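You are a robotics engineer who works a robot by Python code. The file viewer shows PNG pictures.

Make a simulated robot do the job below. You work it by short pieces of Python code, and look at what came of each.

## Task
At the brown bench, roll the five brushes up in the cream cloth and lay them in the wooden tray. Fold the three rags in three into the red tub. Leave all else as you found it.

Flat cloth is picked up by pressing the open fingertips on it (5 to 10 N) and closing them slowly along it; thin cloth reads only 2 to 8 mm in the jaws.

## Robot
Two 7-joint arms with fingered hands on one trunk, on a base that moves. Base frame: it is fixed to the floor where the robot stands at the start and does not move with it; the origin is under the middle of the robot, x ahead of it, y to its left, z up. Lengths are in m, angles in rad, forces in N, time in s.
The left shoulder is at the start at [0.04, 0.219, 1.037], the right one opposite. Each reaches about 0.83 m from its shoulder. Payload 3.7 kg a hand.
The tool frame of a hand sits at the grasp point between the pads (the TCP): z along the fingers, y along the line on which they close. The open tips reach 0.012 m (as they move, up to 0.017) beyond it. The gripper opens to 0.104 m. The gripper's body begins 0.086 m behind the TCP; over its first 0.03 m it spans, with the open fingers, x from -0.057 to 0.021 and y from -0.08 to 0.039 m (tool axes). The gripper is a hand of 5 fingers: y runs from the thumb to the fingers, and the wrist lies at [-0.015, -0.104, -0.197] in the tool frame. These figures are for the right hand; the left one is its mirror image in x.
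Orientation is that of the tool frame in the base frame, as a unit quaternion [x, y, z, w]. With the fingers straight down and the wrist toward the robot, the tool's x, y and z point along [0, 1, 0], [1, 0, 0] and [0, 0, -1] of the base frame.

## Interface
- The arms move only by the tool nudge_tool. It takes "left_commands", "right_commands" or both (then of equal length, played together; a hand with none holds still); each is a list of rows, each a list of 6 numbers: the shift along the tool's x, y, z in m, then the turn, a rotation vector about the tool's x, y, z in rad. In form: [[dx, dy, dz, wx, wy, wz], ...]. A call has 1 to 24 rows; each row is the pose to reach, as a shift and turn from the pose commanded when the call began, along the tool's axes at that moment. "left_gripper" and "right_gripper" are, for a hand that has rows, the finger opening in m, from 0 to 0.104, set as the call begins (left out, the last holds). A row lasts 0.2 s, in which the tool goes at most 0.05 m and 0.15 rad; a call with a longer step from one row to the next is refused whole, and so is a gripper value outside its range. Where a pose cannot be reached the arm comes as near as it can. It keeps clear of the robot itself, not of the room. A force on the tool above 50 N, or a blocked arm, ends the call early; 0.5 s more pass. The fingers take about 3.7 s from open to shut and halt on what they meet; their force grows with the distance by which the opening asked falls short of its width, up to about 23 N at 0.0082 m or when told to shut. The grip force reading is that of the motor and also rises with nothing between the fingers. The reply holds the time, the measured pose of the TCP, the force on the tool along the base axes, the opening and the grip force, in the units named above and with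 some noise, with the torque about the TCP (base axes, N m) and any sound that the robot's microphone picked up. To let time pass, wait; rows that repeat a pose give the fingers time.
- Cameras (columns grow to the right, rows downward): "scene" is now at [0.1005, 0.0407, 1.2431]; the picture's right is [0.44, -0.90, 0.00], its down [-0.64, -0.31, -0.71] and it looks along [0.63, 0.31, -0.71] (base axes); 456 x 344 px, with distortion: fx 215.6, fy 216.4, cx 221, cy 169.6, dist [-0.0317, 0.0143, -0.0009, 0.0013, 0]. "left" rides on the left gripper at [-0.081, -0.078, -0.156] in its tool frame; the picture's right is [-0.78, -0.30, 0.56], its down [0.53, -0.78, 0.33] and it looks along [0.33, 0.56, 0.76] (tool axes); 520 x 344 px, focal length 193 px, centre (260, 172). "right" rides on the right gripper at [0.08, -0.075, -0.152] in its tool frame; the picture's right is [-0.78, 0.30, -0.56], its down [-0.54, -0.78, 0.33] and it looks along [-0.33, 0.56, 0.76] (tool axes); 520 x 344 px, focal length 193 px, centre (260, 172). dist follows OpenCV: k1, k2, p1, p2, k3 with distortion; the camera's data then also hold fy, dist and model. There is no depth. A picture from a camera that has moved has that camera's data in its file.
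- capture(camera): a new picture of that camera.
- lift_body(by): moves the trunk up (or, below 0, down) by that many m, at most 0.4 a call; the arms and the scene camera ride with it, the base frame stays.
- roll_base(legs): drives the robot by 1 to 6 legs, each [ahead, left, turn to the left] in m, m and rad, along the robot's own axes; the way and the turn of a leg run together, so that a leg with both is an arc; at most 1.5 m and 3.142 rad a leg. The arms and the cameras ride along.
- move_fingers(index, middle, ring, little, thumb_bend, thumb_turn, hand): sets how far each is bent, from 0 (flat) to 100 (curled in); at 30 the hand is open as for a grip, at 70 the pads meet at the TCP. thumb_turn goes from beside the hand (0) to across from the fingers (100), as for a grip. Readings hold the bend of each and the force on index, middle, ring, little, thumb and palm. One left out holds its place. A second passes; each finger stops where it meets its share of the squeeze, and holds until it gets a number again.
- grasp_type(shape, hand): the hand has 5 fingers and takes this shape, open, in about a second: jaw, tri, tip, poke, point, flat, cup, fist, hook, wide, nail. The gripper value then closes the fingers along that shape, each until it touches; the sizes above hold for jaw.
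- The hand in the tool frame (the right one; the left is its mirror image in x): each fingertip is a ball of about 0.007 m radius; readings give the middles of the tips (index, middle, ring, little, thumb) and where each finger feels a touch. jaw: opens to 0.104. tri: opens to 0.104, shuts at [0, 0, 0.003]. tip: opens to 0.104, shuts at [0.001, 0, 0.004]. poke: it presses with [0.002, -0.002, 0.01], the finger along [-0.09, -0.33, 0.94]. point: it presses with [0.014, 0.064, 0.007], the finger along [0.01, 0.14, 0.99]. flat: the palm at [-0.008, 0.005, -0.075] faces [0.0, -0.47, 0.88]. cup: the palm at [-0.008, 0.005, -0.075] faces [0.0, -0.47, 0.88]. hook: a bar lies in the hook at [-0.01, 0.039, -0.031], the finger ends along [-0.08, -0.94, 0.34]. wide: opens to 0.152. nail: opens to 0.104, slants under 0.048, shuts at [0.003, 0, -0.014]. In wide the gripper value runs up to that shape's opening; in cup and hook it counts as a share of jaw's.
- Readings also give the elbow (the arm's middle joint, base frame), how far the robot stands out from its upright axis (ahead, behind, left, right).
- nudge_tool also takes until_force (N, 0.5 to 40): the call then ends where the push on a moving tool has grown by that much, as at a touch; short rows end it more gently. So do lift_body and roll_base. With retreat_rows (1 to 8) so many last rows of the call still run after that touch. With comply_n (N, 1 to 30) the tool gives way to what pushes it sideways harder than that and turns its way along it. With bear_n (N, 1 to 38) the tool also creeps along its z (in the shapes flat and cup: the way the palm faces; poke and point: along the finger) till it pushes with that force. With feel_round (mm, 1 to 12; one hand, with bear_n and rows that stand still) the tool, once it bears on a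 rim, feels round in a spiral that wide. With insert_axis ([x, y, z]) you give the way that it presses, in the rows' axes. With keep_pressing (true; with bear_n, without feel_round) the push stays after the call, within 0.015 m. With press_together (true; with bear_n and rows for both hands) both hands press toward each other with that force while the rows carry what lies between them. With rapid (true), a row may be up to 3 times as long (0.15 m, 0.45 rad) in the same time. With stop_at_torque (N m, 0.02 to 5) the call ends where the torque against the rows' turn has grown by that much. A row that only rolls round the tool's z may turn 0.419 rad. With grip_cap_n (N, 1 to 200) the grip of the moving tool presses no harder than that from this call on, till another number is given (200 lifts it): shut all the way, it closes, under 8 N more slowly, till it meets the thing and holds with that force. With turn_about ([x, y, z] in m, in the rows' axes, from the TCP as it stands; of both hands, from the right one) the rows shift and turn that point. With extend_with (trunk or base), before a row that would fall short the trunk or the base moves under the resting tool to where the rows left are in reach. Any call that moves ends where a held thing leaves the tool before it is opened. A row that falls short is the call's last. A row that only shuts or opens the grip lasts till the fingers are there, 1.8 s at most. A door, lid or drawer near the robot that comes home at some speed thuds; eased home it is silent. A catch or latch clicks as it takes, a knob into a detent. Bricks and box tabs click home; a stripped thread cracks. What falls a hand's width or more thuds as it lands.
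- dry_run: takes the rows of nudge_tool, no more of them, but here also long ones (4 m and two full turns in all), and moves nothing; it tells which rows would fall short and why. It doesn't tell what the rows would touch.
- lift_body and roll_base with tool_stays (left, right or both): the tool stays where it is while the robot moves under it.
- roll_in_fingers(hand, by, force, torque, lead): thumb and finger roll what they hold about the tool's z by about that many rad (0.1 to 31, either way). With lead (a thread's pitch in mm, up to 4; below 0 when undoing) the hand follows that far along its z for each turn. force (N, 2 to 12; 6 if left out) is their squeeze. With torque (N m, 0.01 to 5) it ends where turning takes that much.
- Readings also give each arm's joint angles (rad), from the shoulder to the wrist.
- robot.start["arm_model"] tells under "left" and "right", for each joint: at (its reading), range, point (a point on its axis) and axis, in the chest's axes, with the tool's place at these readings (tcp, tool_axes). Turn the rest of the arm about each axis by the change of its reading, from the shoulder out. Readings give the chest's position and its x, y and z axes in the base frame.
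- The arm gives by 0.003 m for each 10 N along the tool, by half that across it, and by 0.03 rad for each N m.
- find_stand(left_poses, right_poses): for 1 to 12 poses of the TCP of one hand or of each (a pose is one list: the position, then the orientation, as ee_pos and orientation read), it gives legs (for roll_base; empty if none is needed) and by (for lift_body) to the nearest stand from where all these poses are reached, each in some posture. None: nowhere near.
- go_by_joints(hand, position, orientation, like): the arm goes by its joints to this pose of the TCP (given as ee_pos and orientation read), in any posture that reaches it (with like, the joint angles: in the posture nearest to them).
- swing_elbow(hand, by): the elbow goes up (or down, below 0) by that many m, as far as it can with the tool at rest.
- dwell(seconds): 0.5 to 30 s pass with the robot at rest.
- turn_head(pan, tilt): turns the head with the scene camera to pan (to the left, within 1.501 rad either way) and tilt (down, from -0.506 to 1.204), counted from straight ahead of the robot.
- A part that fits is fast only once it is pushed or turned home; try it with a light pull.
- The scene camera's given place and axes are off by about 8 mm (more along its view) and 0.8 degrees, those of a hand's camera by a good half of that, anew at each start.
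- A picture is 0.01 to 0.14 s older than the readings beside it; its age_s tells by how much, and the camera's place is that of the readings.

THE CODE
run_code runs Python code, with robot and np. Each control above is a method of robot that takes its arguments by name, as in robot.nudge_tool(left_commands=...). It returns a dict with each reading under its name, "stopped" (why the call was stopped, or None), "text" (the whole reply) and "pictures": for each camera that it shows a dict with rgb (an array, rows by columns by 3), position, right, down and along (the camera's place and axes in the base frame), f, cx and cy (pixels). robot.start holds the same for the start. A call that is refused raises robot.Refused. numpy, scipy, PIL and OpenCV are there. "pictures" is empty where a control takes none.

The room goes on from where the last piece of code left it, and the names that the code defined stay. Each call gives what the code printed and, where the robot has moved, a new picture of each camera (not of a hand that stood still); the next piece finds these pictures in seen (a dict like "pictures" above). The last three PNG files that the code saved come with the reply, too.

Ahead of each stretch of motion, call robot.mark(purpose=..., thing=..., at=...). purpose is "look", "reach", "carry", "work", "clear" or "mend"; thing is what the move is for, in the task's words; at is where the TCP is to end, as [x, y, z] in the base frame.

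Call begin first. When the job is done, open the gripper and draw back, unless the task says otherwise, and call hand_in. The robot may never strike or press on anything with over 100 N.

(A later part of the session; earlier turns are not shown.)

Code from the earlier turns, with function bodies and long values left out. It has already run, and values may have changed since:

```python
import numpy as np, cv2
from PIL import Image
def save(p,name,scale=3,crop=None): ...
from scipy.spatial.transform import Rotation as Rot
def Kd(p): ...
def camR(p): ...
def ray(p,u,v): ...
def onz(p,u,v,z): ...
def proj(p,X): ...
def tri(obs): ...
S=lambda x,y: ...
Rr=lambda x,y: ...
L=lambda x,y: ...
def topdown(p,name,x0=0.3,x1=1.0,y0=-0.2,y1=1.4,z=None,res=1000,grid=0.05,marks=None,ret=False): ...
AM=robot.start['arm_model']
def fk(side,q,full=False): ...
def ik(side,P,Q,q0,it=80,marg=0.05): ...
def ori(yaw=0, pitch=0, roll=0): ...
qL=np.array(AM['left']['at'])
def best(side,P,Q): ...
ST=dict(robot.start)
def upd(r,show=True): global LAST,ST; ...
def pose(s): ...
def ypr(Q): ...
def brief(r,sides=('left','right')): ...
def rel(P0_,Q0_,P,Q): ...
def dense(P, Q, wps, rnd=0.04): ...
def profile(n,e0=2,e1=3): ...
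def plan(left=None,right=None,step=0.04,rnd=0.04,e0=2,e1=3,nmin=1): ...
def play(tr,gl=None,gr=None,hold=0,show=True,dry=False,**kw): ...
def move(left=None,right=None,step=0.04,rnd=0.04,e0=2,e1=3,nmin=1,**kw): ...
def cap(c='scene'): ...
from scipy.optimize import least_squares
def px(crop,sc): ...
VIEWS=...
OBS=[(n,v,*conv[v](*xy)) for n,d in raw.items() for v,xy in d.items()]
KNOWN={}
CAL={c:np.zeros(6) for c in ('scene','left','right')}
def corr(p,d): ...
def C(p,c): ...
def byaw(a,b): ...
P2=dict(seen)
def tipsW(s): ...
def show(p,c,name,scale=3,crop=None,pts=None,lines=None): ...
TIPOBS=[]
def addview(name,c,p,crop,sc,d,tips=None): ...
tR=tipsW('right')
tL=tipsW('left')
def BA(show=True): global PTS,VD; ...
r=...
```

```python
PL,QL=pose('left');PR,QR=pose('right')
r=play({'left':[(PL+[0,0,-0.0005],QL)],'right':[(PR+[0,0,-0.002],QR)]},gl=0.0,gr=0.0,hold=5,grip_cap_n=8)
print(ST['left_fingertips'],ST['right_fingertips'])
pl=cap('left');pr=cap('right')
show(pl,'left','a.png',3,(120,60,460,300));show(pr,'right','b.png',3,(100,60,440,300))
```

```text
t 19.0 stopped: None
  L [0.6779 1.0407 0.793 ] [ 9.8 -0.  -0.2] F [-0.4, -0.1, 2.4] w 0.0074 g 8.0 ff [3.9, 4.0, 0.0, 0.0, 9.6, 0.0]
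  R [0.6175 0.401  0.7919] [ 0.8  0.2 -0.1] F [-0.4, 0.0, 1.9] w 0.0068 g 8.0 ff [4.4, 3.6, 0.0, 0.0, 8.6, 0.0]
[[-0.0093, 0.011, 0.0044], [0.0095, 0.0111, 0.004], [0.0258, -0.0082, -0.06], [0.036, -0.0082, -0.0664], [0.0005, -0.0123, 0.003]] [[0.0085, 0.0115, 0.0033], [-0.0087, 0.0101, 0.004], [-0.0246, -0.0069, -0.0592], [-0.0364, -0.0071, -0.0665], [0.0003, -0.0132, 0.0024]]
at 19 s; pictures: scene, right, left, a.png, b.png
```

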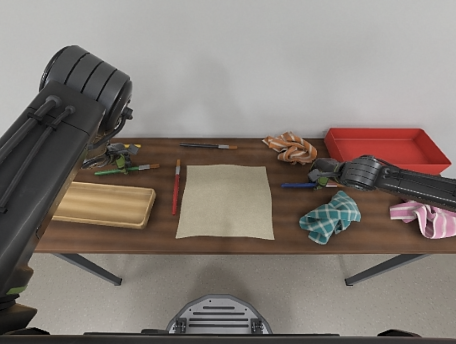

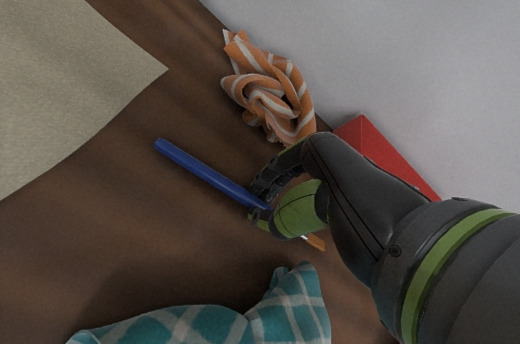

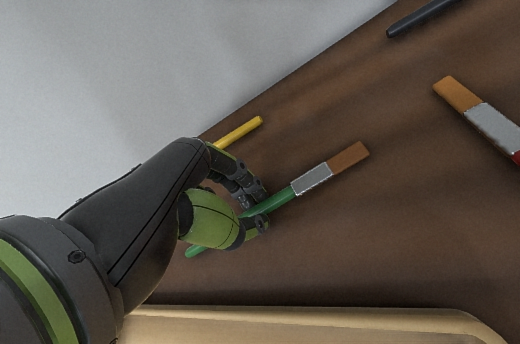

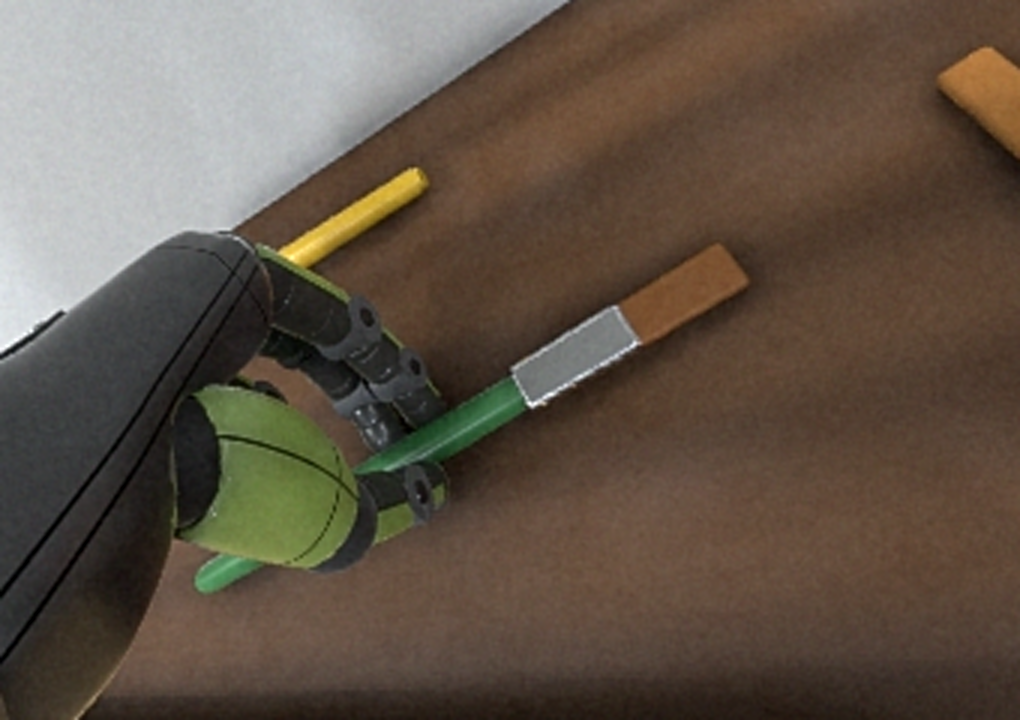

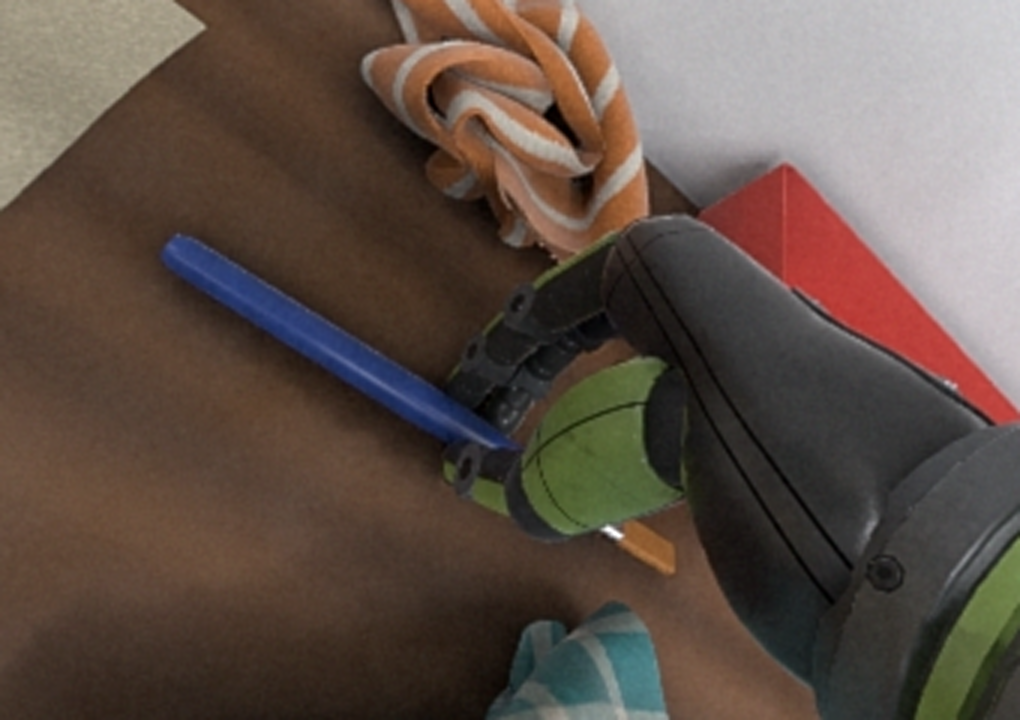

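```python
ZT=0.780;YC=0.696
robot.mark(purpose='carry',thing='blue brush',at=[0.526,YC,0.797])
r=move(left=[([0.678,1.041,0.86],ori(9.5)),([0.62,1.04,0.88],ori(4))],right=[([0.617,0.401,0.865],ori(0.5)),([0.526,YC,0.865],ori(-0.8)),([0.526,YC,0.799],ori(-0.8))],step=0.035,rnd=0.05,e0=3,e1=4)
print(ST['left_joint angles'],ST['right_joint angles'])
pr=cap('right');show(pr,'right','b.png',3)
```

```text
t 23.2 stopped: None
  L [0.6197 1.0395 0.8785] [ 3.7 -0.3  0. ] F [0.1, -0.2, -0.1] w 0.0076 g 7.8 ff [4.0, 4.2, 0.0, 0.1, 8.2, 0.0]
  R [0.5259 0.6955 0.7973] [-0.6 -0.6 -0.1] F [0.1, -0.1, -0.2] w 0.0078 g 7.5 ff [4.3, 3.2, 0.0, 0.0, 7.4, 0.0]
[2.051, -0.218, 2.553, 1.922, 2.304, 0.71, 1.066] [1.161, 0.393, -1.782, 1.986, 0.435, -1.506, 1.759]
at 23 s; pictures: scene, right, left, b.png
```

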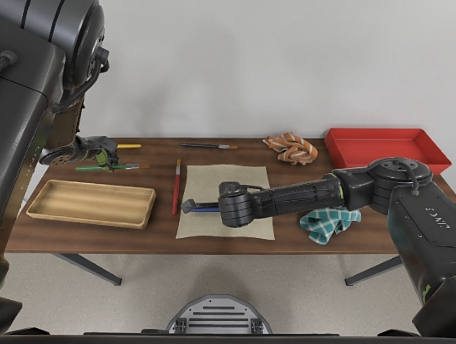

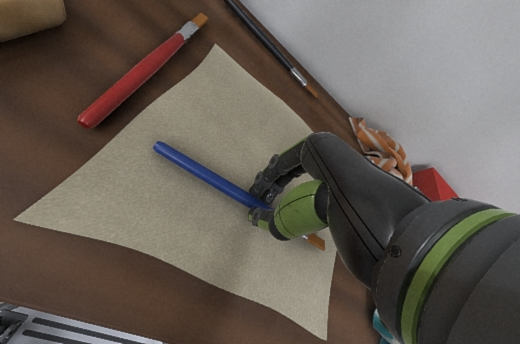

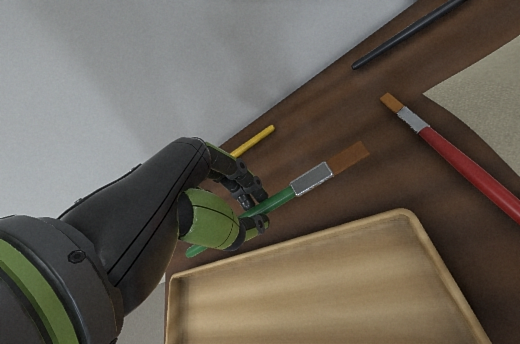

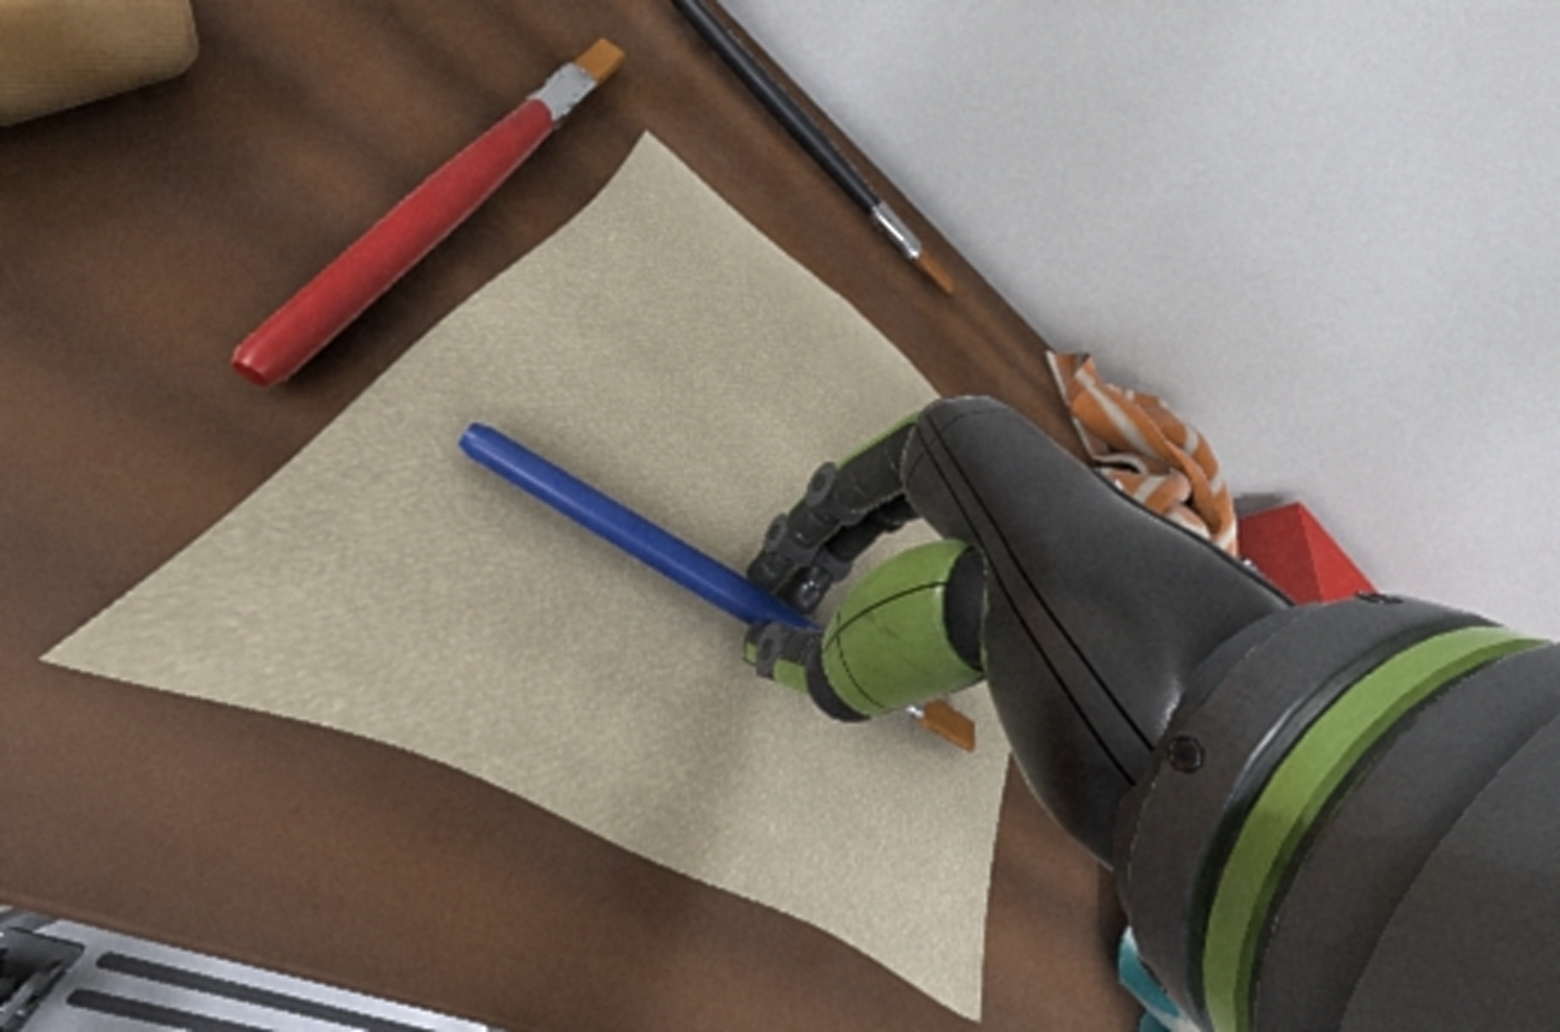

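```python
robot.mark(purpose='clear',thing='blue brush',at=[0.62,0.42,0.92])
PR,QR=pose('right')
r=play({'right':[(PR+[0,0,-0.0015],QR)]},gr=0.026,hold=2,show=False)
r=move(right=[([0.526,YC,0.86],ori(-0.8)),([0.62,0.42,0.92],ori(0))],step=0.045,rnd=0.05)
def chest(): return np.array(ST['chest position']),np.array(ST['chest axes']).T
def toC(P,Q):
    c,R=chest();return R.T@(np.array(P)-c),R.T@Q
def fkW(s,q):
    c,R=chest();P,Q,pts,_=fk(s,q,True);return R@P+c,R@Q,pts@R.T+c
qr=np.array([1.161, 0.393, -1.782, 1.986, 0.435, -1.506, 1.759])
import itertools
Pm,Qm=fk('right',qr);M=np.diag([1,-1,1.])
for sg in itertools.product([1,-1],repeat=3):
    m=np.array([1,1,-1,1,*sg]);P,Q=fk('left',qr*m)
    print(m,np.linalg.norm(P-M@Pm).round(3))
```

```text
t 27.6 stopped: None
  R [0.6194 0.4193 0.9218] [-0.2  0.3 -0.3] F [0.1, 0.1, -0.3] w 0.0254 g 0.0 ff [0.0, 0.0, 0.1, 0.1, 0.1, 0.0]
[ 1  1 -1  1  1  1  1] 0.821
[ 1  1 -1  1  1  1 -1] 0.781
[ 1  1 -1  1  1 -1  1] 0.66
[ 1  1 -1  1  1 -1 -1] 0.667
[ 1  1 -1  1 -1  1  1] 0.761
[ 1  1 -1  1 -1  1 -1] 0.708
[ 1  1 -1  1 -1 -1  1] 0.738
[ 1  1 -1  1 -1 -1 -1] 0.735
at 28 s; pictures: scene, right
```

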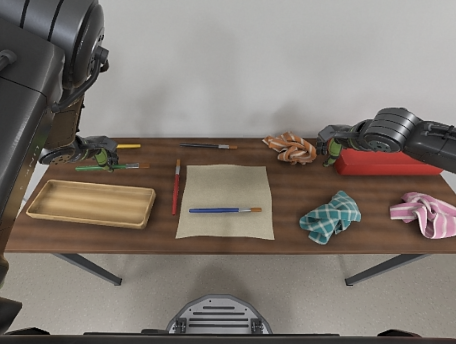

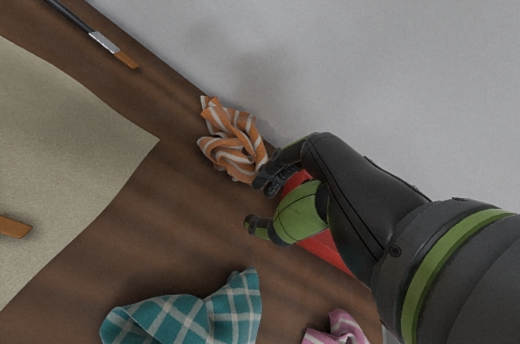

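```python
for s in ('left','right'): print(fkW(s,ST[s+'_joint angles'])[0],ST[s+'_ee_pos'])
Pm,Qm,ptm,_=fk('right',qr,True)
res=[]
for sg in itertools.product([1,-1],repeat=4):
  for off in itertools.product([0,np.pi,-np.pi],repeat=3):
    m=np.array([1,1,sg[0],1,*sg[1:]]);o=np.array([0,0,off[0],0,off[1],0,off[2]]);P,Q,pt,_=fk('left',qr*m+o,True)
    res.append((np.linalg.norm(P-M@Pm)+np.linalg.norm(pt[3]-M@ptm[3]),m,o))
res.sort(key=lambda x:x[0])
for x in res[:3]:print(x)
print(ST['left_joint angles'],ST['right_joint angles'])
```

```text
[0.6193 1.0378 0.8808] [0.6199, 1.0386, 0.8794]
[0.619  0.4183 0.922 ] [0.6194, 0.4193, 0.9218]
(np.float64(0.004663341740167689), array([ 1,  1,  1,  1,  1, -1,  1]), array([0.    , 0.    , 0.    , 0.    , 3.1416, 0.    , 3.1416]))
(np.float64(0.0046633417401677115), array([ 1,  1,  1,  1,  1, -1,  1]), array([ 0.    ,  0.    ,  0.    ,  0.    ,  3.1416,  0.    , -3.1416]))
(np.float64(0.004663341740167749), array([ 1,  1,  1,  1,  1, -1,  1]), array([ 0.    ,  0.    ,  0.    ,  0.    , -3.1416,  0.    , -3.1416]))
[2.053, -0.218, 2.553, 1.922, 2.3, 0.709, 1.068] [1.478, 1.182, -1.653, 1.981, 0.927, -1.019, 0.997]
at 28 s; pictures: none, as the robot has not moved
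```

```python
q0=np.array(ST['left_joint angles'])
Pg=np.array([0.553,YC,0.87]);Qg=ori(-0.8)
qg,e=ik('left',*toC(Pg,Qg),qr);print(qg,e)
qf=qg*np.array([1,1,1,1,1,-1,1])+np.array([0,0,0,0,-np.pi,0,-np.pi])
for name,qq in (('nat',qg),('flip',qf)):
    print(name,qq)
    for t in np.linspace(0,1,11):
        P,Q,pts=fkW('left',q0+(qq-q0)*t);print(P,pts[3],Q[:,2].round(2))
tr=plan(left=[(Pg,Qg)]);r=play(tr,dry=True);print(r['text'])
```

```text
[ 1.2892  0.2921 -1.6563  1.9422  0.6137 -1.5789  1.6754] 0.0002011186771957862
nat [ 1.2892  0.2921 -1.6563  1.9422  0.6137 -1.5789  1.6754]
[0.6193 1.0378 0.8808] [0.447  0.8746 1.3074] [-0.  0. -1.]
[0.5263 1.2582 0.9513] [0.457  0.8963 1.2922] [-0.27  0.43 -0.86]
[0.3983 1.3952 1.1162] [0.4641 0.9153 1.2775] [-0.58  0.65 -0.49]
[0.2834 1.4042 1.335 ] [0.4692 0.9309 1.2624] [-0.82  0.57 -0.01]
[0.2259 1.2808 1.5401] [0.4731 0.9432 1.2459] [-0.9   0.21  0.38]
[0.246  1.0649 1.6613] [0.4762 0.9529 1.2271] [-0.79 -0.29  0.54]
[0.3299 0.8269 1.6539] [0.4783 0.961  1.205 ] [-0.54 -0.74  0.4 ]
[0.4383 0.6403 1.5182] [0.4786 0.969  1.1794] [-0.28 -0.96  0.  ]
[0.5268 0.5552 1.298 ] [0.4763 0.9784 1.1507] [-0.09 -0.87 -0.48]
[0.5663 0.5825 1.0612] [0.4702 0.9902 1.1203] [-0.01 -0.51 -0.86]
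[0.553  0.6962 0.8701] [0.4597 1.0052 1.09  ] [ 0.  0. -1.]
flip [ 1.2892  0.2921 -1.6563  1.9422 -2.5279  1.5789 -1.4661]
[0.6193 1.0378 0.8808] [0.447  0.8746 1.3074] [-0.  0. -1.]
[0.5188 1.2036 0.9263] [0.457  0.8963 1.2922] [-0.24  0.47 -0.85]
[0.3827 1.3177 1.0391] [0.4641 0.9153 1.2775] [-0.45  0.75 -0.48]
[0.2482 1.3386 1.2066] [0.4692 0.9309 1.2624] [-0.61  0.79 -0.07]
[0.1581 1.2466 1.3842] [0.4731 0.9432 1.2459] [-0.73  0.64  0.26]
[0.1427 1.0607 1.509 ] [0.4762 0.9529 1.2271] [-0.83  0.31  0.47]
[0.2044 0.8381 1.5271] [0.4783 0.961  1.205 ] [-0.86 -0.16  0.49]
[0.3149 0.6547 1.4231] [0.4786 0.969  1.1794] [-0.75 -0.62  0.23]
[0.43   0.5704 1.2333] [0.4763 0.9784 1.1507] [-0.54 -0.79 -0.28]
[0.5137 0.5974 1.0281] [0.4702 0.9902 1.1203] [-0.28 -0.54 -0.79]
[0.553  0.6963 0.8702] [0.4597 1.0052 1.09  ] [-0.  0. -1.]
11 rows; dry: left hand would fall short: row 2, 3, 4, 5, 6, 7, 8, 9, 10, 11 (row 2: the arm would meet the robot's body; short by 0.014 m and 0.0 rad; another posture of the arm reaches the last pose; with extend_with the robot looks for a place from which the rows are in reach)
left fingertips at the last pose, as now bent (base frame): [[0.563, 0.688, 0.867], [0.564, 0.706, 0.867], [0.548, 0.722, 0.937], [0.547, 0.735, 0.94], [0.54, 0.697, 0.868]]
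left hand would fall short: row 2, 3, 4, 5, 6, 7, 8, 9, 10, 11 (row 2: the arm would meet the robot's body; short by 0.014 m and 0.0 rad; another posture of the arm reaches the last pose; with extend_with the robot looks for a place from which the rows are in reach)
left fingertips at the last pose, as now bent (base frame): [[0.563, 0.688, 0.867], [0.564, 0.706, 0.867], [0.548, 0.722, 0.937], [0.547, 0.735, 0.94], [0.54, 0.697, 0.868]]
at 28 s; pictures: scene
```

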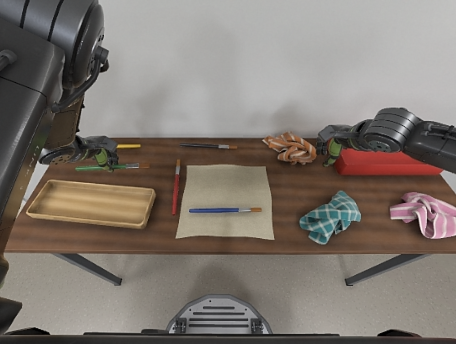

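```python
def selfmotion(side,q,P,Q,dirn,n=400):
    lo,hi=np.array(AM[side]['range']).T;out=[q.copy()];prev=None
    for k in range(n):
        p,R,pts,axs=fk(side,q,True);J=np.vstack([np.cross(axs,p-pts).T,0.3*axs.T])
        v=np.linalg.svd(J)[2][-1]
        if prev is None: v=v*np.sign(v[2])*dirn
        elif v@prev<0:v=-v
        prev=v;e=np.r_[P-p,0.3*Rot.from_matrix(Q@R.T).as_rotvec()]
        q=q+0.04*v+np.linalg.pinv(J)@e
        if (q<lo).any() or (q>hi).any(): return np.array(out),np.where((q<lo)|(q>hi))[0]
        out.append(q.copy())
    return np.array(out),None
for Pw,Qw in [([0.55,1.15,0.92],ori(0)),([0.5,1.2,0.95],ori(0,30)),([0.55,1.2,1.0],ori(0,50)),([0.55,1.25,0.95],ori(30,40)),([0.55,1.2,0.95],ori(-30,30)),([0.5,1.25,1.0],ori(60,40))]:
    q=q0.copy();at,_=dense(*pose('left'),[(Pw,Qw)])
    for f in np.linspace(0,1,12): q,e=ik('left',*toC(*at(f)),q,marg=0.01)
    o,why=selfmotion('left',q,*toC(Pw,Qw),-1)
    print(Pw,ypr(Qw),round(e,4),why,len(o));print(o[np.linspace(0,len(o)-1,5).astype(int)].round(2))
```

```text
[0.55, 1.15, 0.92] [-0. -0.  0.] 0.0 [4] 63
[[ 2.13  0.06  2.31  1.97  2.01  0.95  0.93]
 [ 1.84 -0.14  2.04  1.97  2.14  1.28  1.13]
 [ 1.51 -0.24  1.72  1.97  2.33  1.57  1.37]
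 [ 1.19 -0.24  1.41  1.97  2.55  1.79  1.62]
 [ 0.88 -0.14  1.11  1.97  2.85  1.94  1.94]]
[0.5, 1.2, 0.95] [-0. 30.  0.] 0.0 [5] 20
[[2.   0.37 2.18 2.11 2.3  1.7  0.5 ]
 [1.91 0.31 2.15 2.11 2.36 1.78 0.57]
 [1.81 0.25 2.1  2.11 2.44 1.86 0.67]
 [1.71 0.2  2.05 2.11 2.53 1.94 0.77]
 [1.61 0.15 1.99 2.11 2.63 2.   0.88]]
[0.55, 1.2, 1.0] [-0. 50.  0.] 0.0 [5] 7
[[1.98 0.39 2.28 2.04 2.5  1.93 0.51]
 [1.96 0.38 2.27 2.04 2.52 1.94 0.53]
 [1.93 0.35 2.25 2.04 2.56 1.97 0.57]
 [1.91 0.34 2.24 2.04 2.58 1.98 0.59]
 [1.87 0.31 2.22 2.04 2.62 2.   0.63]]
[0.55, 1.25, 0.95] [30. 40.  0.] 0.0027 [4] 1
[[2.22 0.56 2.56 2.11 2.85 1.39 0.18]
 [2.22 0.56 2.56 2.11 2.85 1.39 0.18]
 [2.22 0.56 2.56 2.11 2.85 1.39 0.18]
 [2.22 0.56 2.56 2.11 2.85 1.39 0.18]
 [2.22 0.56 2.56 2.11 2.85 1.39 0.18]]
[0.55, 1.2, 0.95] [-30.  30.   0.] 0.0 [5] 16
[[1.98 0.5  2.23 1.6  1.86 1.7  0.55]
 [1.93 0.47 2.19 1.6  1.92 1.77 0.57]
 [1.85 0.42 2.14 1.6  2.01 1.85 0.61]
 [1.78 0.38 2.09 1.6  2.1  1.92 0.65]
 [1.7  0.34 2.03 1.6  2.19 1.99 0.7 ]]
[0.5, 1.25, 1.0] [60. 40. -0.] 0.0 [6] 11
[[ 0.57 -0.37  1.    2.32  2.78  0.9   2.73]
 [ 0.54 -0.35  0.96  2.32  2.76  0.92  2.79]
 [ 0.48 -0.31  0.91  2.32  2.74  0.94  2.86]
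 [ 0.45 -0.29  0.88  2.32  2.72  0.96  2.92]
 [ 0.4  -0.24  0.83  2.32  2.71  0.99  3.  ]]
at 28 s; pictures: none, as the robot has not moved
```

```python
robot.mark(purpose='carry',thing='green brush',at=[0.553,YC,0.80])
r=move(left=[([0.55,1.12,0.99],ori(0))],step=0.045)
Pg=np.array([0.54,0.72,0.97]);qg,e=ik('left',*toC(Pg,Qg),qr);print(qg,e,ST['left_joint angles'])
try:
    r=upd(robot.go_by_joints(hand='left',position=Pg.tolist(),orientation=Rot.from_matrix(Qg).as_quat().tolist(),like=qg.tolist()));print(r['text'])
except robot.Refused as ex: print('refused',ex)
```

```text
t 29.1 stopped: None
  L [0.5496 1.1208 0.9894] [ 0.1  0.2 -0. ] F [0.6, 0.1, -0.3] w 0.0076 g 8.0 ff [4.2, 4.1, 0.0, 0.1, 8.0, 0.0]
[ 1.4501  0.3641 -1.4928  2.1034  0.8428 -1.7289  1.639 ] 5.0533635704646766e-05 [2.491, 0.082, 2.44, 2.072, 1.778, 0.663, 1.016]
refused it found no way there; nothing moved
at 29 s; pictures: scene, left
```

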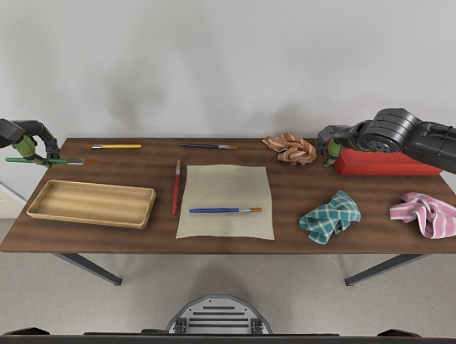

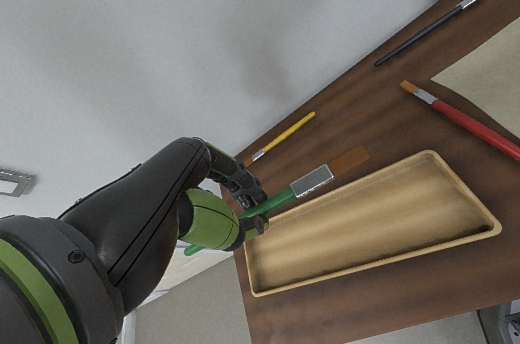

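```python
from scipy.optimize import minimize
def fkv(side,Qs):
    m=AM[side];N=len(Qs);R=np.tile(np.eye(3),(N,1,1));t=np.zeros((N,3));pts=[]
    for i in range(7):
        a=np.array(m['axis'][i]);a=a/np.linalg.norm(a);p=np.array(m['point'][i]);pts.append(R@p+t)
        Ri=Rot.from_rotvec(np.outer(Qs[:,i]-m['at'][i],a)).as_matrix()
        t=np.einsum('nij,nj->ni',R,p-Ri@p)+t;R=R@Ri
    c,Rc=chest()
    return (R@np.array(m['tcp'])+t)@Rc.T+c,Rc@R@np.array(m['tool_axes']).T,np.stack(pts,1)@Rc.T+c
q0=np.array(ST['left_joint angles']);lo,hi=np.array(AM['left']['range']).T
Pg=np.array([0.553,YC,0.90]);qg,e=ik('left',*toC(Pg,Qg),qr)
def evalpath(vias,verbose=False):
    qs=[q0]+list(vias)+[qg];cost=0;info=[]
    for a,b in zip(qs[:-1],qs[1:]):
        T=np.linspace(0,1,13)[:,None];Qs=a+(b-a)*T;P,R,pts=fkv('left',Qs)
        d=P[-1]-P[0];u=np.clip((P-P[0])@d/(d@d+1e-9),0,1);dev=np.linalg.norm(P-P[0]-u[:,None]*d,axis=1).max()
        sink=min(P[0,2],P[-1,2])-P[:,2].min();Ln=np.linalg.norm(np.diff(P,axis=0),axis=1).sum()
        rot=sum(np.arccos(np.clip((np.trace(R[i].T@R[i+1])-1)/2,-1,1)) for i in range(12))
        ends=np.concatenate([P+0.12*R[:,:,0],P-0.12*R[:,:,0],P+R@np.array([-0.1,-0.075,-0.156])])
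        pen=max(0,dev-0.15)+max(0,sink-0.025)+max(0,0.88-ends[:,2].min())+max(0,ends[:,0].max()-0.76)+max(0,0.90-pts[:,5,2].min())+max(0,0.40-ends[:,0].min())+max(0,0.36-pts[:,5,0].min())+0.3*max(0,0.1-Qs[:,1].min())
        cost+=Ln+0.1*rot+0.03*np.abs(b-a).max()+20*pen;info.append((round(dev,3),round(sink,3),round(Ln,2),round(rot,2),round(pen,3)))
    return (cost,info) if verbose else cost
rng=np.random.default_rng(0);sol={}
for k in (1,2):
    bestr=None
    for tr_ in range(6):
        x0=np.array([q0+(qg-q0)*(i+1)/(k+1) for i in range(k)]);x0[:,0]-=1.2+0.3*rng.normal(size=k);x0+=0.3*rng.normal(size=x0.shape);x0=np.clip(x0,lo+.12,hi-.12)
        r_=minimize(lambda x:evalpath(x.reshape(k,7)),x0.ravel(),method='SLSQP',bounds=list(zip(lo+.1,hi-.1))*k,options=dict(maxiter=60))
        if bestr is None or r_.fun<bestr.fun:bestr=r_
    V=bestr.x.reshape(k,7);sol[k]=V;print(k,evalpath(V,True));print(V)
    P,R,pts=fkv('left',V);print(P,R[:,:,2],pts[:,3])
```

```text
1 (np.float64(4.889065900131058), [(np.float64(0.15), np.float64(0.025), np.float64(0.63), np.float64(3.71), np.float64(0.005)), (np.float64(0.263), np.float64(0.0), np.float64(0.94), np.float64(4.01), np.float64(0.113))])
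[[ 1.0245  0.5665  2.0955  0.1349  2.0183 -1.9071 -1.4193]]
[[0.5194 1.3523 1.1115]] [[0.1496 0.0169 0.9886]] [[0.3779 1.1188 1.0364]]
2 (np.float64(2.4210635339262443), [(np.float64(0.072), np.float64(0.023), np.float64(0.41), np.float64(1.68), np.float64(0.005)), (np.float64(0.077), np.float64(0.0), np.float64(0.35), np.float64(2.41), 0.0), (np.float64(0.117), np.float64(0.0), np.float64(0.69), np.float64(2.94), 0.0)])
[[ 1.5325  0.2249  1.829   0.792   0.6623  0.399   1.7133]
 [ 0.2389  0.7339  0.7506  0.7027  2.1968 -1.4829  0.6558]]
[[0.6545 1.4585 1.0153]
 [0.5559 1.3092 0.9961]] [[-0.2066  0.9783 -0.0154]
 [ 0.4205 -0.6305  0.6525]] [[0.4667 1.023  1.1622]
 [0.2301 1.1571 0.9628]]
at 29 s; pictures: none, as the robot has not moved
```

```python
import time
t0=time.time()
init3=np.array([[1.3,-0.1,1.5,1.9,-0.7,-1.3,-1.5],[0.3,0.3,0.3,1.8,0.3,-1.6,-0.2],[0.5,0.5,-0.9,1.8,0.3,-1.5,1.1]])
init2=np.array([[1.0,0.1,1.3,1.6,-0.5,-1.3,-1.3],[0.2,0.4,-0.4,1.7,0.2,-1.4,0.6]])
for k,init in ((2,init2),(3,init3)):
    bestr=None
    for tr_ in range(3):
        x0=np.clip(init+0.15*tr_*rng.normal(size=init.shape),lo+.12,hi-.12)
        r_=minimize(lambda x:evalpath(x.reshape(k,7)),x0.ravel(),method='SLSQP',bounds=list(zip(lo+.1,hi-.1))*k,options=dict(maxiter=80))
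        if bestr is None or r_.fun<bestr.fun:bestr=r_
    V=bestr.x.reshape(k,7);sol[k]=V;print(k,evalpath(V,True));print(V)
    P,R,pts=fkv('left',V);print(P,R[:,:,2],pts[:,3],pts[:,5],sep='\n')
print(time.time()-t0)
```

```text
2 (np.float64(2.649948095322306), [(np.float64(0.102), np.float64(0.015), np.float64(0.53), np.float64(4.92), np.float64(0.005)), (np.float64(0.06), np.float64(0.0), np.float64(0.55), np.float64(1.6), 0.0), (np.float64(0.15), np.float64(0.0), np.float64(0.55), np.float64(0.67), 0.0)])
[[ 2.1093  0.7285  2.2847  0.8181 -0.913  -0.5266 -1.0709]
 [ 0.9265  0.3667  0.4975  1.2206  0.7433 -1.9071 -0.2643]]
[[0.6759 1.5097 1.1459]
 [0.686  1.0732 1.0184]]
[[ 0.8278  0.0598 -0.5578]
 [-0.0714 -0.5592 -0.826 ]]
[[0.3639 1.156  1.2843]
 [0.4067 1.0565 1.0172]]
[[0.4831 1.4116 1.2028]
 [0.6013 1.2179 1.1665]]
3 (np.float64(2.2694768828746343), [(np.float64(0.049), np.float64(0.023), np.float64(0.3), np.float64(1.7), np.float64(0.005)), (np.float64(0.057), np.float64(0.0), np.float64(0.21), np.float64(2.65), 0.0), (np.float64(0.069), np.float64(0.0), np.float64(0.23), np.float64(1.81), 0.0), (np.float64(0.134), np.float64(0.0), np.float64(0.58), np.float64(0.38), 0.0)])
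[[ 1.9299  0.1008  2.2096  1.2768  0.6789  0.2859  0.9926]
 [ 0.9783  0.1002  1.8742  1.3637  1.0399 -1.412  -0.4987]
 [ 0.5689  0.5056  0.5283  1.8158  0.6904 -1.9071 -0.1082]]
[[0.6245 1.3859 1.0179]
 [0.6133 1.303  0.9964]
 [0.5953 1.1472 1.0112]]
[[-0.0171  0.9817 -0.1895]
 [ 0.9278 -0.2661  0.2616]
 [ 0.0948 -0.2139 -0.9723]]
[[0.4603 0.9811 1.2781]
 [0.4188 0.9846 0.9988]
 [0.3236 1.0967 0.9588]]
[[0.5945 1.2107 1.1537]
 [0.4159 1.261  0.9   ]
 [0.4721 1.1982 1.1908]]
5.2838404178619385
at 29 s; pictures: none, as the robot has not moved
```

```python
Pg=np.array([0.553,YC+0.03,0.92]);qg,e=ik('left',*toC(Pg,Qg),qr)
cands=[]
s3=sol[3]
inits=[np.array([[1.5325,0.2249,1.829,0.792,0.6623,0.399,1.7133],[0.2389,0.7339,0.7506,0.7027,2.1968,-1.4829,0.6558]]),s3[[0,2]],s3[[1,2]],(s3[:2]+s3[1:])/2,np.array([(s3[0]+s3[1])/2,s3[2]])]
for init in inits:
    for tr_ in range(5):
        x0=np.clip(init+0.15*tr_*rng.normal(size=init.shape),lo+.12,hi-.12)
        r_=minimize(lambda x:evalpath(x.reshape(2,7)),x0.ravel(),method='SLSQP',bounds=list(zip(lo+.1,hi-.1))*2,options=dict(maxiter=80))
        cands.append((r_.fun,r_.x.reshape(2,7)))
cands.sort(key=lambda c:c[0]);print([round(c[0],2) for c in cands])
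for c_,V in cands[:2]:
    print(evalpath(V,True));print(V)
    P,R,pts=fkv('left',V);print(P,R[:,:,2],pts[:,3],pts[:,5],sep='\n')
```

```text
[np.float64(2.28), np.float64(2.31), np.float64(2.38), np.float64(2.39), np.float64(2.4), np.float64(2.41), np.float64(2.41), np.float64(2.43), np.float64(2.43), np.float64(2.45), np.float64(2.47), np.float64(2.52), np.float64(2.52), np.float64(2.53), np.float64(2.56), np.float64(2.59), np.float64(2.6), np.float64(2.61), np.float64(2.64), np.float64(2.64), np.float64(2.65), np.float64(2.74), np.float64(2.76), np.float64(2.81), np.float64(3.0)]
(np.float64(2.283588833377145), [(np.float64(0.096), np.float64(0.022), np.float64(0.38), np.float64(2.37), np.float64(0.005)), (np.float64(0.15), np.float64(0.0), np.float64(0.58), np.float64(3.14), 0.0), (np.float64(0.096), np.float64(0.0), np.float64(0.34), np.float64(1.35), 0.0)])
[[ 1.5639  0.1006  2.4656  0.8907  1.9174 -1.51    0.1512]
 [ 0.521   0.2754  0.4689  1.5981  1.4345 -1.9071  0.0689]]
[[0.5583 1.3074 1.0848]
 [0.5752 0.9476 1.0113]]
[[-0.6668  0.4023  0.6273]
 [-0.2813 -0.8206 -0.4974]]
[[0.4763 0.9777 1.1611]
 [0.3281 1.0292 0.9253]]
[[0.6606 1.1314 0.992 ]
 [0.5434 1.1591 1.0768]]
(np.float64(2.3082842992565498), [(np.float64(0.15), np.float64(0.025), np.float64(0.46), np.float64(3.06), np.float64(0.005)), (np.float64(0.109), np.float64(0.0), np.float64(0.31), np.float64(2.83), np.float64(0.0)), (np.float64(0.14), np.float64(0.0), np.float64(0.56), np.float64(0.82), 0.0)])
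[[ 1.4409  0.1     2.4656  0.8192  1.8751 -1.8491 -0.6154]
 [ 0.8947  0.4594  0.5983  1.6578  1.0416 -1.9071 -0.3853]]
[[0.555  1.2428 1.1047]
 [0.632  1.1013 1.1505]]
[[-0.2614  0.1367  0.9555]
 [ 0.3831 -0.4117 -0.8269]]
[[0.4717 0.9776 1.1227]
 [0.3904 1.0847 1.0172]]
[[0.651  1.1235 0.9417]
 [0.4819 1.2296 1.2555]]
at 29 s; pictures: none, as the robot has not moved
```

```python
V=cands[0][1]
robot.mark(purpose='carry',thing='green brush',at=Pg.tolist())
for q in [V[0],V[1],qg]:
    P,Q,_=fkW('left',q)
    try:
        r=upd(robot.go_by_joints(hand='left',position=P.tolist(),orientation=Rot.from_matrix(Q).as_quat().tolist(),like=q.tolist()),False);brief(r,['left']);print(q,ST['left_joint angles'])
        if r['stopped'] or np.abs(np.array(ST['left_joint angles'])-q).max()>0.5:break
    except robot.Refused as ex: print('refused',ex);break
```

```text
refused it found no way there; nothing moved
at 29 s; pictures: scene
```

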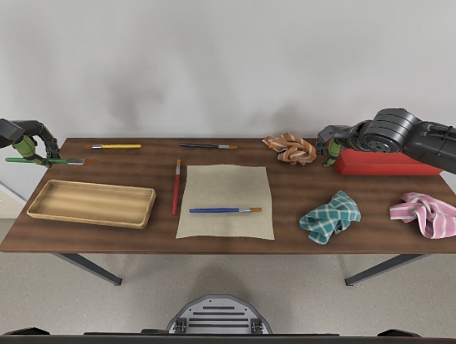

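```python
def segd(p,a,b):
    d=b-a;u=np.clip(((p-a)*d).sum(-1)/(d*d).sum(-1),0,1);return np.linalg.norm(p-a-u[...,None]*d,axis=-1)
def clear(Qs):
    P,R,pts=fkv('left',np.atleast_2d(Qs));cam=P+R@np.array([-0.081,-0.078,-0.156])
    return segd(cam,pts[:,3],pts[:,5]),P,cam,pts
for q in [q0,qg,qL,[2.053,-0.218,2.553,1.922,2.3,0.709,1.068]]: print(clear(np.array(q))[0])
Qs=q0+(V[0]-q0)*np.linspace(0,1,9)[:,None];d,P,cam,pts=clear(Qs);print(np.c_[d,P,cam,pts[:,5]].round(3))
Qs=V[0]+(V[1]-V[0])*np.linspace(0,1,9)[:,None];d,P,cam,pts=clear(Qs);print(np.c_[d,P,cam,pts[:,5]].round(3))
P,Q,_=fkW('left',V[0])
r=robot.dry_run(left_commands=[rel(*pose('left'),P,Q)]);print(r['text'])
import inspect
print([m for m in dir(robot) if not m.startswith('_')])
```

```text
[0.1071]
[0.1078]
[0.0911]
[0.1068]
[[0.107 0.549 1.119 0.991 0.471 1.038 1.147 0.444 1.134 1.188]
 [0.108 0.555 1.197 0.971 0.499 1.069 1.103 0.48  1.146 1.175]
 [0.108 0.558 1.267 0.97  0.522 1.103 1.065 0.514 1.156 1.159]
 [0.108 0.56  1.322 0.984 0.54  1.137 1.034 0.546 1.161 1.139]
 [0.108 0.562 1.358 1.008 0.554 1.166 1.011 0.577 1.162 1.116]
 [0.108 0.564 1.373 1.035 0.565 1.186 0.992 0.604 1.16  1.089]
 [0.108 0.564 1.369 1.06  0.574 1.196 0.976 0.627 1.154 1.059]
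 [0.108 0.563 1.346 1.077 0.579 1.195 0.959 0.646 1.144 1.027]
 [0.108 0.558 1.307 1.085 0.581 1.183 0.94  0.661 1.131 0.992]]
[[0.108 0.558 1.307 1.085 0.581 1.183 0.94  0.661 1.131 0.992]
 [0.108 0.528 1.323 1.13  0.515 1.25  0.953 0.606 1.194 0.965]
 [0.108 0.521 1.311 1.176 0.464 1.295 0.993 0.556 1.246 0.965]
 [0.108 0.534 1.274 1.209 0.436 1.315 1.049 0.517 1.282 0.986]
 [0.108 0.56  1.22  1.219 0.432 1.308 1.106 0.496 1.298 1.02 ]
 [0.107 0.587 1.153 1.201 0.449 1.276 1.151 0.494 1.293 1.054]
 [0.107 0.605 1.081 1.156 0.477 1.223 1.174 0.506 1.267 1.08 ]
 [0.107 0.603 1.011 1.089 0.505 1.154 1.171 0.526 1.221 1.089]
 [0.106 0.575 0.948 1.011 0.52  1.077 1.143 0.543 1.159 1.077]]
every row is in reach
left fingertips at the last pose, as now bent (base frame): [[0.555, 1.32, 1.079], [0.567, 1.319, 1.092], [0.618, 1.275, 1.063], [0.629, 1.271, 1.069], [0.553, 1.298, 1.09]]
['Refused', 'start']
at 29 s; pictures: scene
```

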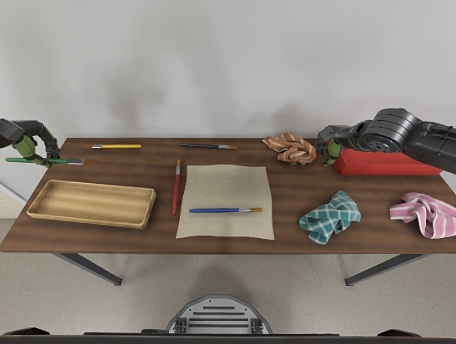

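```python
def hop(q,side='left'):
    P,Q,_=fkW(side,q)
    try:
        r=upd(robot.go_by_joints(hand=side,position=P.tolist(),orientation=Rot.from_matrix(Q).as_quat().tolist(),like=list(map(float,q))),False);brief(r,[side]);print(np.array(q),ST[side+'_joint angles'])
        return not r['stopped'] and np.abs(np.array(ST[side+'_joint angles'])-q).max()<0.6
    except robot.Refused as ex: print('refused',np.round(q,2),ex);return False
for q in list(sol[3])+[qg]:
    if not hop(q):break
```

```text
t 31.5 stopped: None
  L [0.6252 1.3855 1.0179] [-84.  -77.9  26. ] F [-0.9, 0.7, 0.0] w 0.0076 g 8.2 ff [4.1, 4.1, 0.0, 0.1, 8.1, 0.0]
[1.9299 0.1008 2.2096 1.2768 0.6789 0.2859 0.9926] [1.936, 0.089, 2.201, 1.293, 0.721, 0.281, 0.951]
refused [ 0.98  0.1   1.87  1.36  1.04 -1.41 -0.5 ] it found no way there; nothing moved
at 32 s; pictures: scene, left
```

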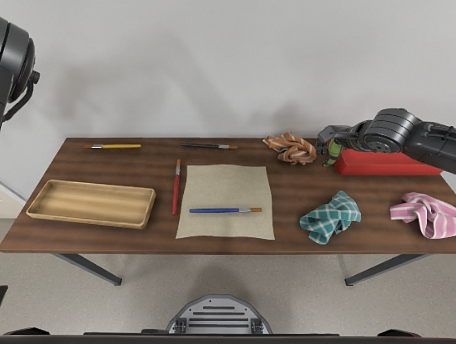

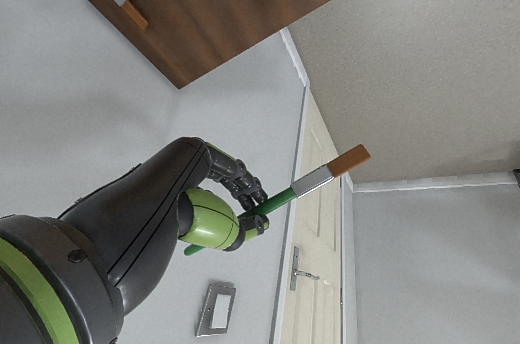

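```python
q0=np.array(ST['left_joint angles'])
def evalpath(vias,verbose=False):
    qs=[q0]+list(vias)+[qg];cost=0;info=[]
    for a,b in zip(qs[:-1],qs[1:]):
        T=np.linspace(0,1,13)[:,None];Qs=a+(b-a)*T;P,R,pts=fkv('left',Qs)
        d=P[-1]-P[0];u=np.clip((P-P[0])@d/(d@d+1e-9),0,1);dev=np.linalg.norm(P-P[0]-u[:,None]*d,axis=1).max()
        cam=P+R@np.array([-0.1,-0.075,-0.156]);low=min(P[0,2],P[-1,2])
        sink=low-min(P[:,2].min(),cam[:,2].min()-0.02,pts[:,5,2].min()-0.04);Ln=np.linalg.norm(np.diff(P,axis=0),axis=1).sum()
        rot=sum(np.arccos(np.clip((np.trace(R[i].T@R[i+1])-1)/2,-1,1)) for i in range(12))
        ends=np.concatenate([P+0.12*R[:,:,0],P-0.12*R[:,:,0],cam])
        pen=max(0,dev-0.14)+max(0,sink-0.02)+max(0,0.90-ends[:,2].min())+max(0,ends[:,0].max()-0.76)+max(0,0.95-pts[:,5,2].min())+max(0,0.40-ends[:,0].min())+max(0,0.36-pts[:,5,0].min())+0.3*max(0,0.08-Qs[:,1].min())+0.3*max(0,np.abs(Qs[:,5]).max()-1.8)
        cost+=Ln+0.15*rot+0.03*np.abs(b-a).max()+20*pen;info.append(np.round([dev,sink,Ln,rot,pen],3).tolist())
    return (cost,info) if verbose else cost
def search(k,inits,n=4):
    c=[]
    for init in inits:
        for tr_ in range(n):
            x0=np.clip(init+0.2*tr_*rng.normal(size=init.shape),lo+.12,hi-.12)
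            r_=minimize(lambda x:evalpath(x.reshape(k,7)),x0.ravel(),method='SLSQP',bounds=list(zip(lo+.1,hi-.1))*k,options=dict(maxiter=80))
            c.append((r_.fun,r_.x.reshape(k,7)))
    c.sort(key=lambda c:c[0]);return c
c1=search(1,[s3[[2]],s3[[1]],(s3[[1]]+s3[[2]])/2,V[[1]]]);c2=search(2,[s3[1:],np.array([(q0+s3[2])/2,s3[2]]),np.array([s3[2],(s3[2]+qg)/2])])
for cs in (c1,c2):
  print([round(float(c[0]),2) for c in cs])
  for c_,V_ in cs[:1]:
    print(evalpath(V_,True));print(V_)
    P,R,pts=fkv('left',V_);print(P,R[:,:,2],pts[:,3],pts[:,5],sep='\n')
```

```text
[2.31, 2.33, 2.35, 2.61, 2.65, 2.65, 2.65, 2.68, 2.85, 2.97, 3.01, 3.03, 3.19, 3.2, 3.85, 4.49]
(np.float64(2.31033851611277), [[0.139, 0.016, 0.726, 4.278, 0.0], [0.14, 0.009, 0.505, 1.921, 0.0]])
[[ 0.3411  0.08    0.882   1.5857  1.4558 -1.7482 -1.202 ]]
[[0.5896 1.0243 0.9263]]
[[ 0.5189 -0.6441 -0.5621]]
[[0.2797 0.9753 0.8853]]
[[0.4553 1.2015 0.95  ]]
[1.96, 2.0, 2.02, 2.03, 2.03, 2.05, 2.08, 2.11, 2.14, 2.15, 2.16, 2.18]
(np.float64(1.9615820680804443), [[0.135, 0.02, 0.473, 3.531, 0.0], [0.09, 0.0, 0.379, 1.134, 0.0], [0.031, 0.0, 0.226, 0.288, 0.0]])
[[ 0.6328  0.1945  1.2533  1.5392  0.9606 -1.5273 -0.4735]
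 [ 0.5041  0.5879 -0.3703  2.219   0.4938 -1.8     0.6632]]
[[0.6234 1.2305 0.9874]
 [0.5736 0.9234 0.9399]]
[[ 0.7304 -0.5149 -0.4488]
 [ 0.0037 -0.02   -0.9998]]
[[0.3495 1.0142 0.9335]
 [0.3086 1.1044 0.9524]]
[[0.4093 1.2919 1.0078]
 [0.4681 0.9404 1.1364]]
at 32 s; pictures: none, as the robot has not moved
```

```python
for q in list(c2[0][1])+[qg]:
    if not hop(q):break
```

```text
refused [ 0.63  0.19  1.25  1.54  0.96 -1.53 -0.47] it found no way there; nothing moved
at 32 s; pictures: scene
```

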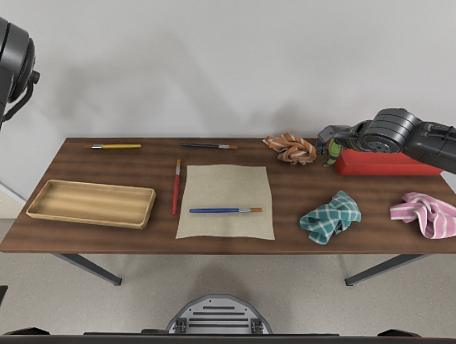

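```python
_ev=evalpath
def mk(lim):
    def ev(vias,verbose=False):
        qs=np.array([q0]+list(vias)+[qg]);T=np.linspace(0,1,9)[:,None]
        A=np.concatenate([a+(b-a)*T for a,b in zip(qs[:-1],qs[1:])])
        # strong wrist bend only with joint 7 on the side used by the natural posture
        pen=np.maximum(0,np.abs(A[:,5])-(lim+np.clip(A[:,6]-0.3,0,1.0)*(1.9-lim)/0.9)).max()
        r=_ev(vias,verbose)
        return (r[0]+8*pen,r[1],pen) if verbose else r+8*pen
    return ev
opts=[]
for lim in (1.1,0.7):
    evalpath=mk(lim)
    cs=search(2,[c2[0][1],np.array([[0.7,0.3,1.2,1.2,0.7,-0.3,0.9],[0.3,0.5,-0.4,1.7,0.4,-1.0,0.9]])],n=4)
    print(evalpath(cs[0][1],True));print(cs[0][1]);P,R,pts=fkv('left',cs[0][1]);print(P,R[:,:,2]);opts.append(cs[0][1])
evalpath=_ev
```

```text
(np.float64(2.0143842561137553), [[0.083, 0.02, 0.221, 2.528, 0.0], [0.128, 0.0, 0.485, 1.385, 0.0], [0.078, 0.0, 0.402, 1.25, 0.0]], np.float64(0.0))
[[ 1.0383  0.08    1.5612  1.6981  0.3044 -0.9795  0.1644]
 [ 0.2668  0.5137 -0.3026  2.324  -0.4441 -1.7686  1.0522]]
[[0.5821 1.4009 1.0291]
 [0.5875 1.0454 0.9806]] [[ 0.9828  0.1358 -0.1252]
 [ 0.4525  0.2615 -0.8526]]
(np.float64(2.0806002052664714), [[0.067, 0.0, 0.245, 2.566, 0.0], [0.054, 0.0, 0.291, 1.33, 0.0], [0.109, 0.0, 0.636, 1.357, 0.0]], np.float64(0.0))
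[[ 1.0359  0.0853  1.3091  1.5913 -0.1592 -0.5462  0.5174]
 [ 0.0568  0.8006  0.5727  1.9258  0.5484 -1.4582  0.8686]]
[[0.5975 1.4445 1.0793]
 [0.5676 1.2672 0.9873]] [[ 0.8701  0.4458 -0.2104]
 [ 0.4038 -0.1336 -0.9051]]
at 32 s; pictures: none, as the robot has not moved
```

```python
for V_ in opts:
    if hop(V_[0]):
        for q in [V_[1],qg]:
            if not hop(q):break
        break
    if np.abs(np.array(ST['left_joint angles'])-q0).max()>0.05:break
```

```text
t 35.9 stopped: None
  L [0.5821 1.4002 1.0292] [110.2 -12.1 -82.4] F [-0.2, -1.2, 0.1] w 0.006 g 8.2 ff [3.9, 3.7, 0.0, 0.0, 7.5, 0.0]
[ 1.0383  0.08    1.5612  1.6981  0.3044 -0.9795  0.1644] [1.19, 0.08, 1.684, 1.71, 0.262, -1.025, -0.01]
t 41.2 stopped: None
  L [0.5875 1.0453 0.9802] [45.4 30.3 -9.1] F [0.5, -0.6, 0.0] w 0.0066 g 7.3 ff [4.2, 3.5, 0.0, 0.0, 7.7, 0.0]
[ 0.2668  0.5137 -0.3026  2.324  -0.4441 -1.7686  1.0522] [0.949, 1.047, -1.204, 2.323, 0.049, -1.932, 1.82]
at 41 s; pictures: scene, left
```

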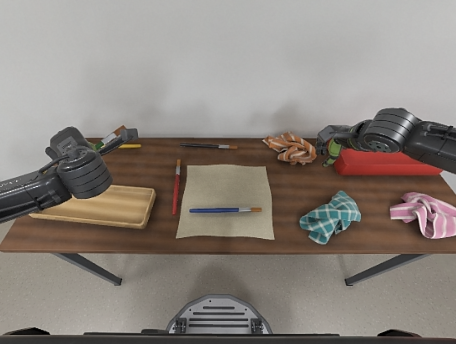

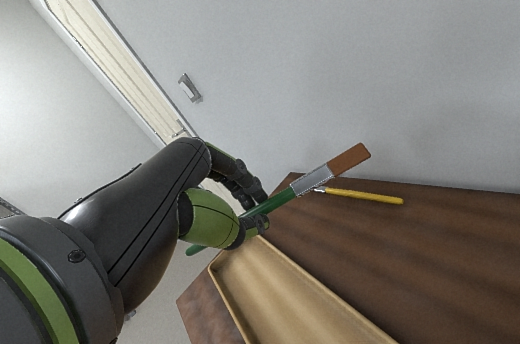

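```python
robot.mark(purpose='carry',thing='green brush',at=[0.553,YC,0.803])
r=move(left=[([0.553,YC+0.02,0.89],ori(0)),([0.554,YC,0.85],ori(-0.8)),([0.554,YC,0.812],ori(-0.8))],step=0.04,rnd=0.06,e0=2,e1=4)
print(ST['left_joint angles'])
pl=cap('left');show(pl,'left','b.png',4,(140,60,460,320))
topdown(C(pl,'left'),'a.png',0.42,0.72,0.54,0.86,z=0.788,res=3000,grid=0.02)
```

```text
t 45.0 stopped: None
  L [0.5528 0.6966 0.8129] [-1.   0.  -0.2] F [0.1, 0.0, -0.1] w 0.0066 g 7.9 ff [4.3, 3.6, 0.0, 0.0, 7.8, 0.1]
[0.922, 0.286, -1.44, 1.855, 0.309, -1.592, 1.442]
at 45 s; pictures: scene, left, b.png, a.png
```

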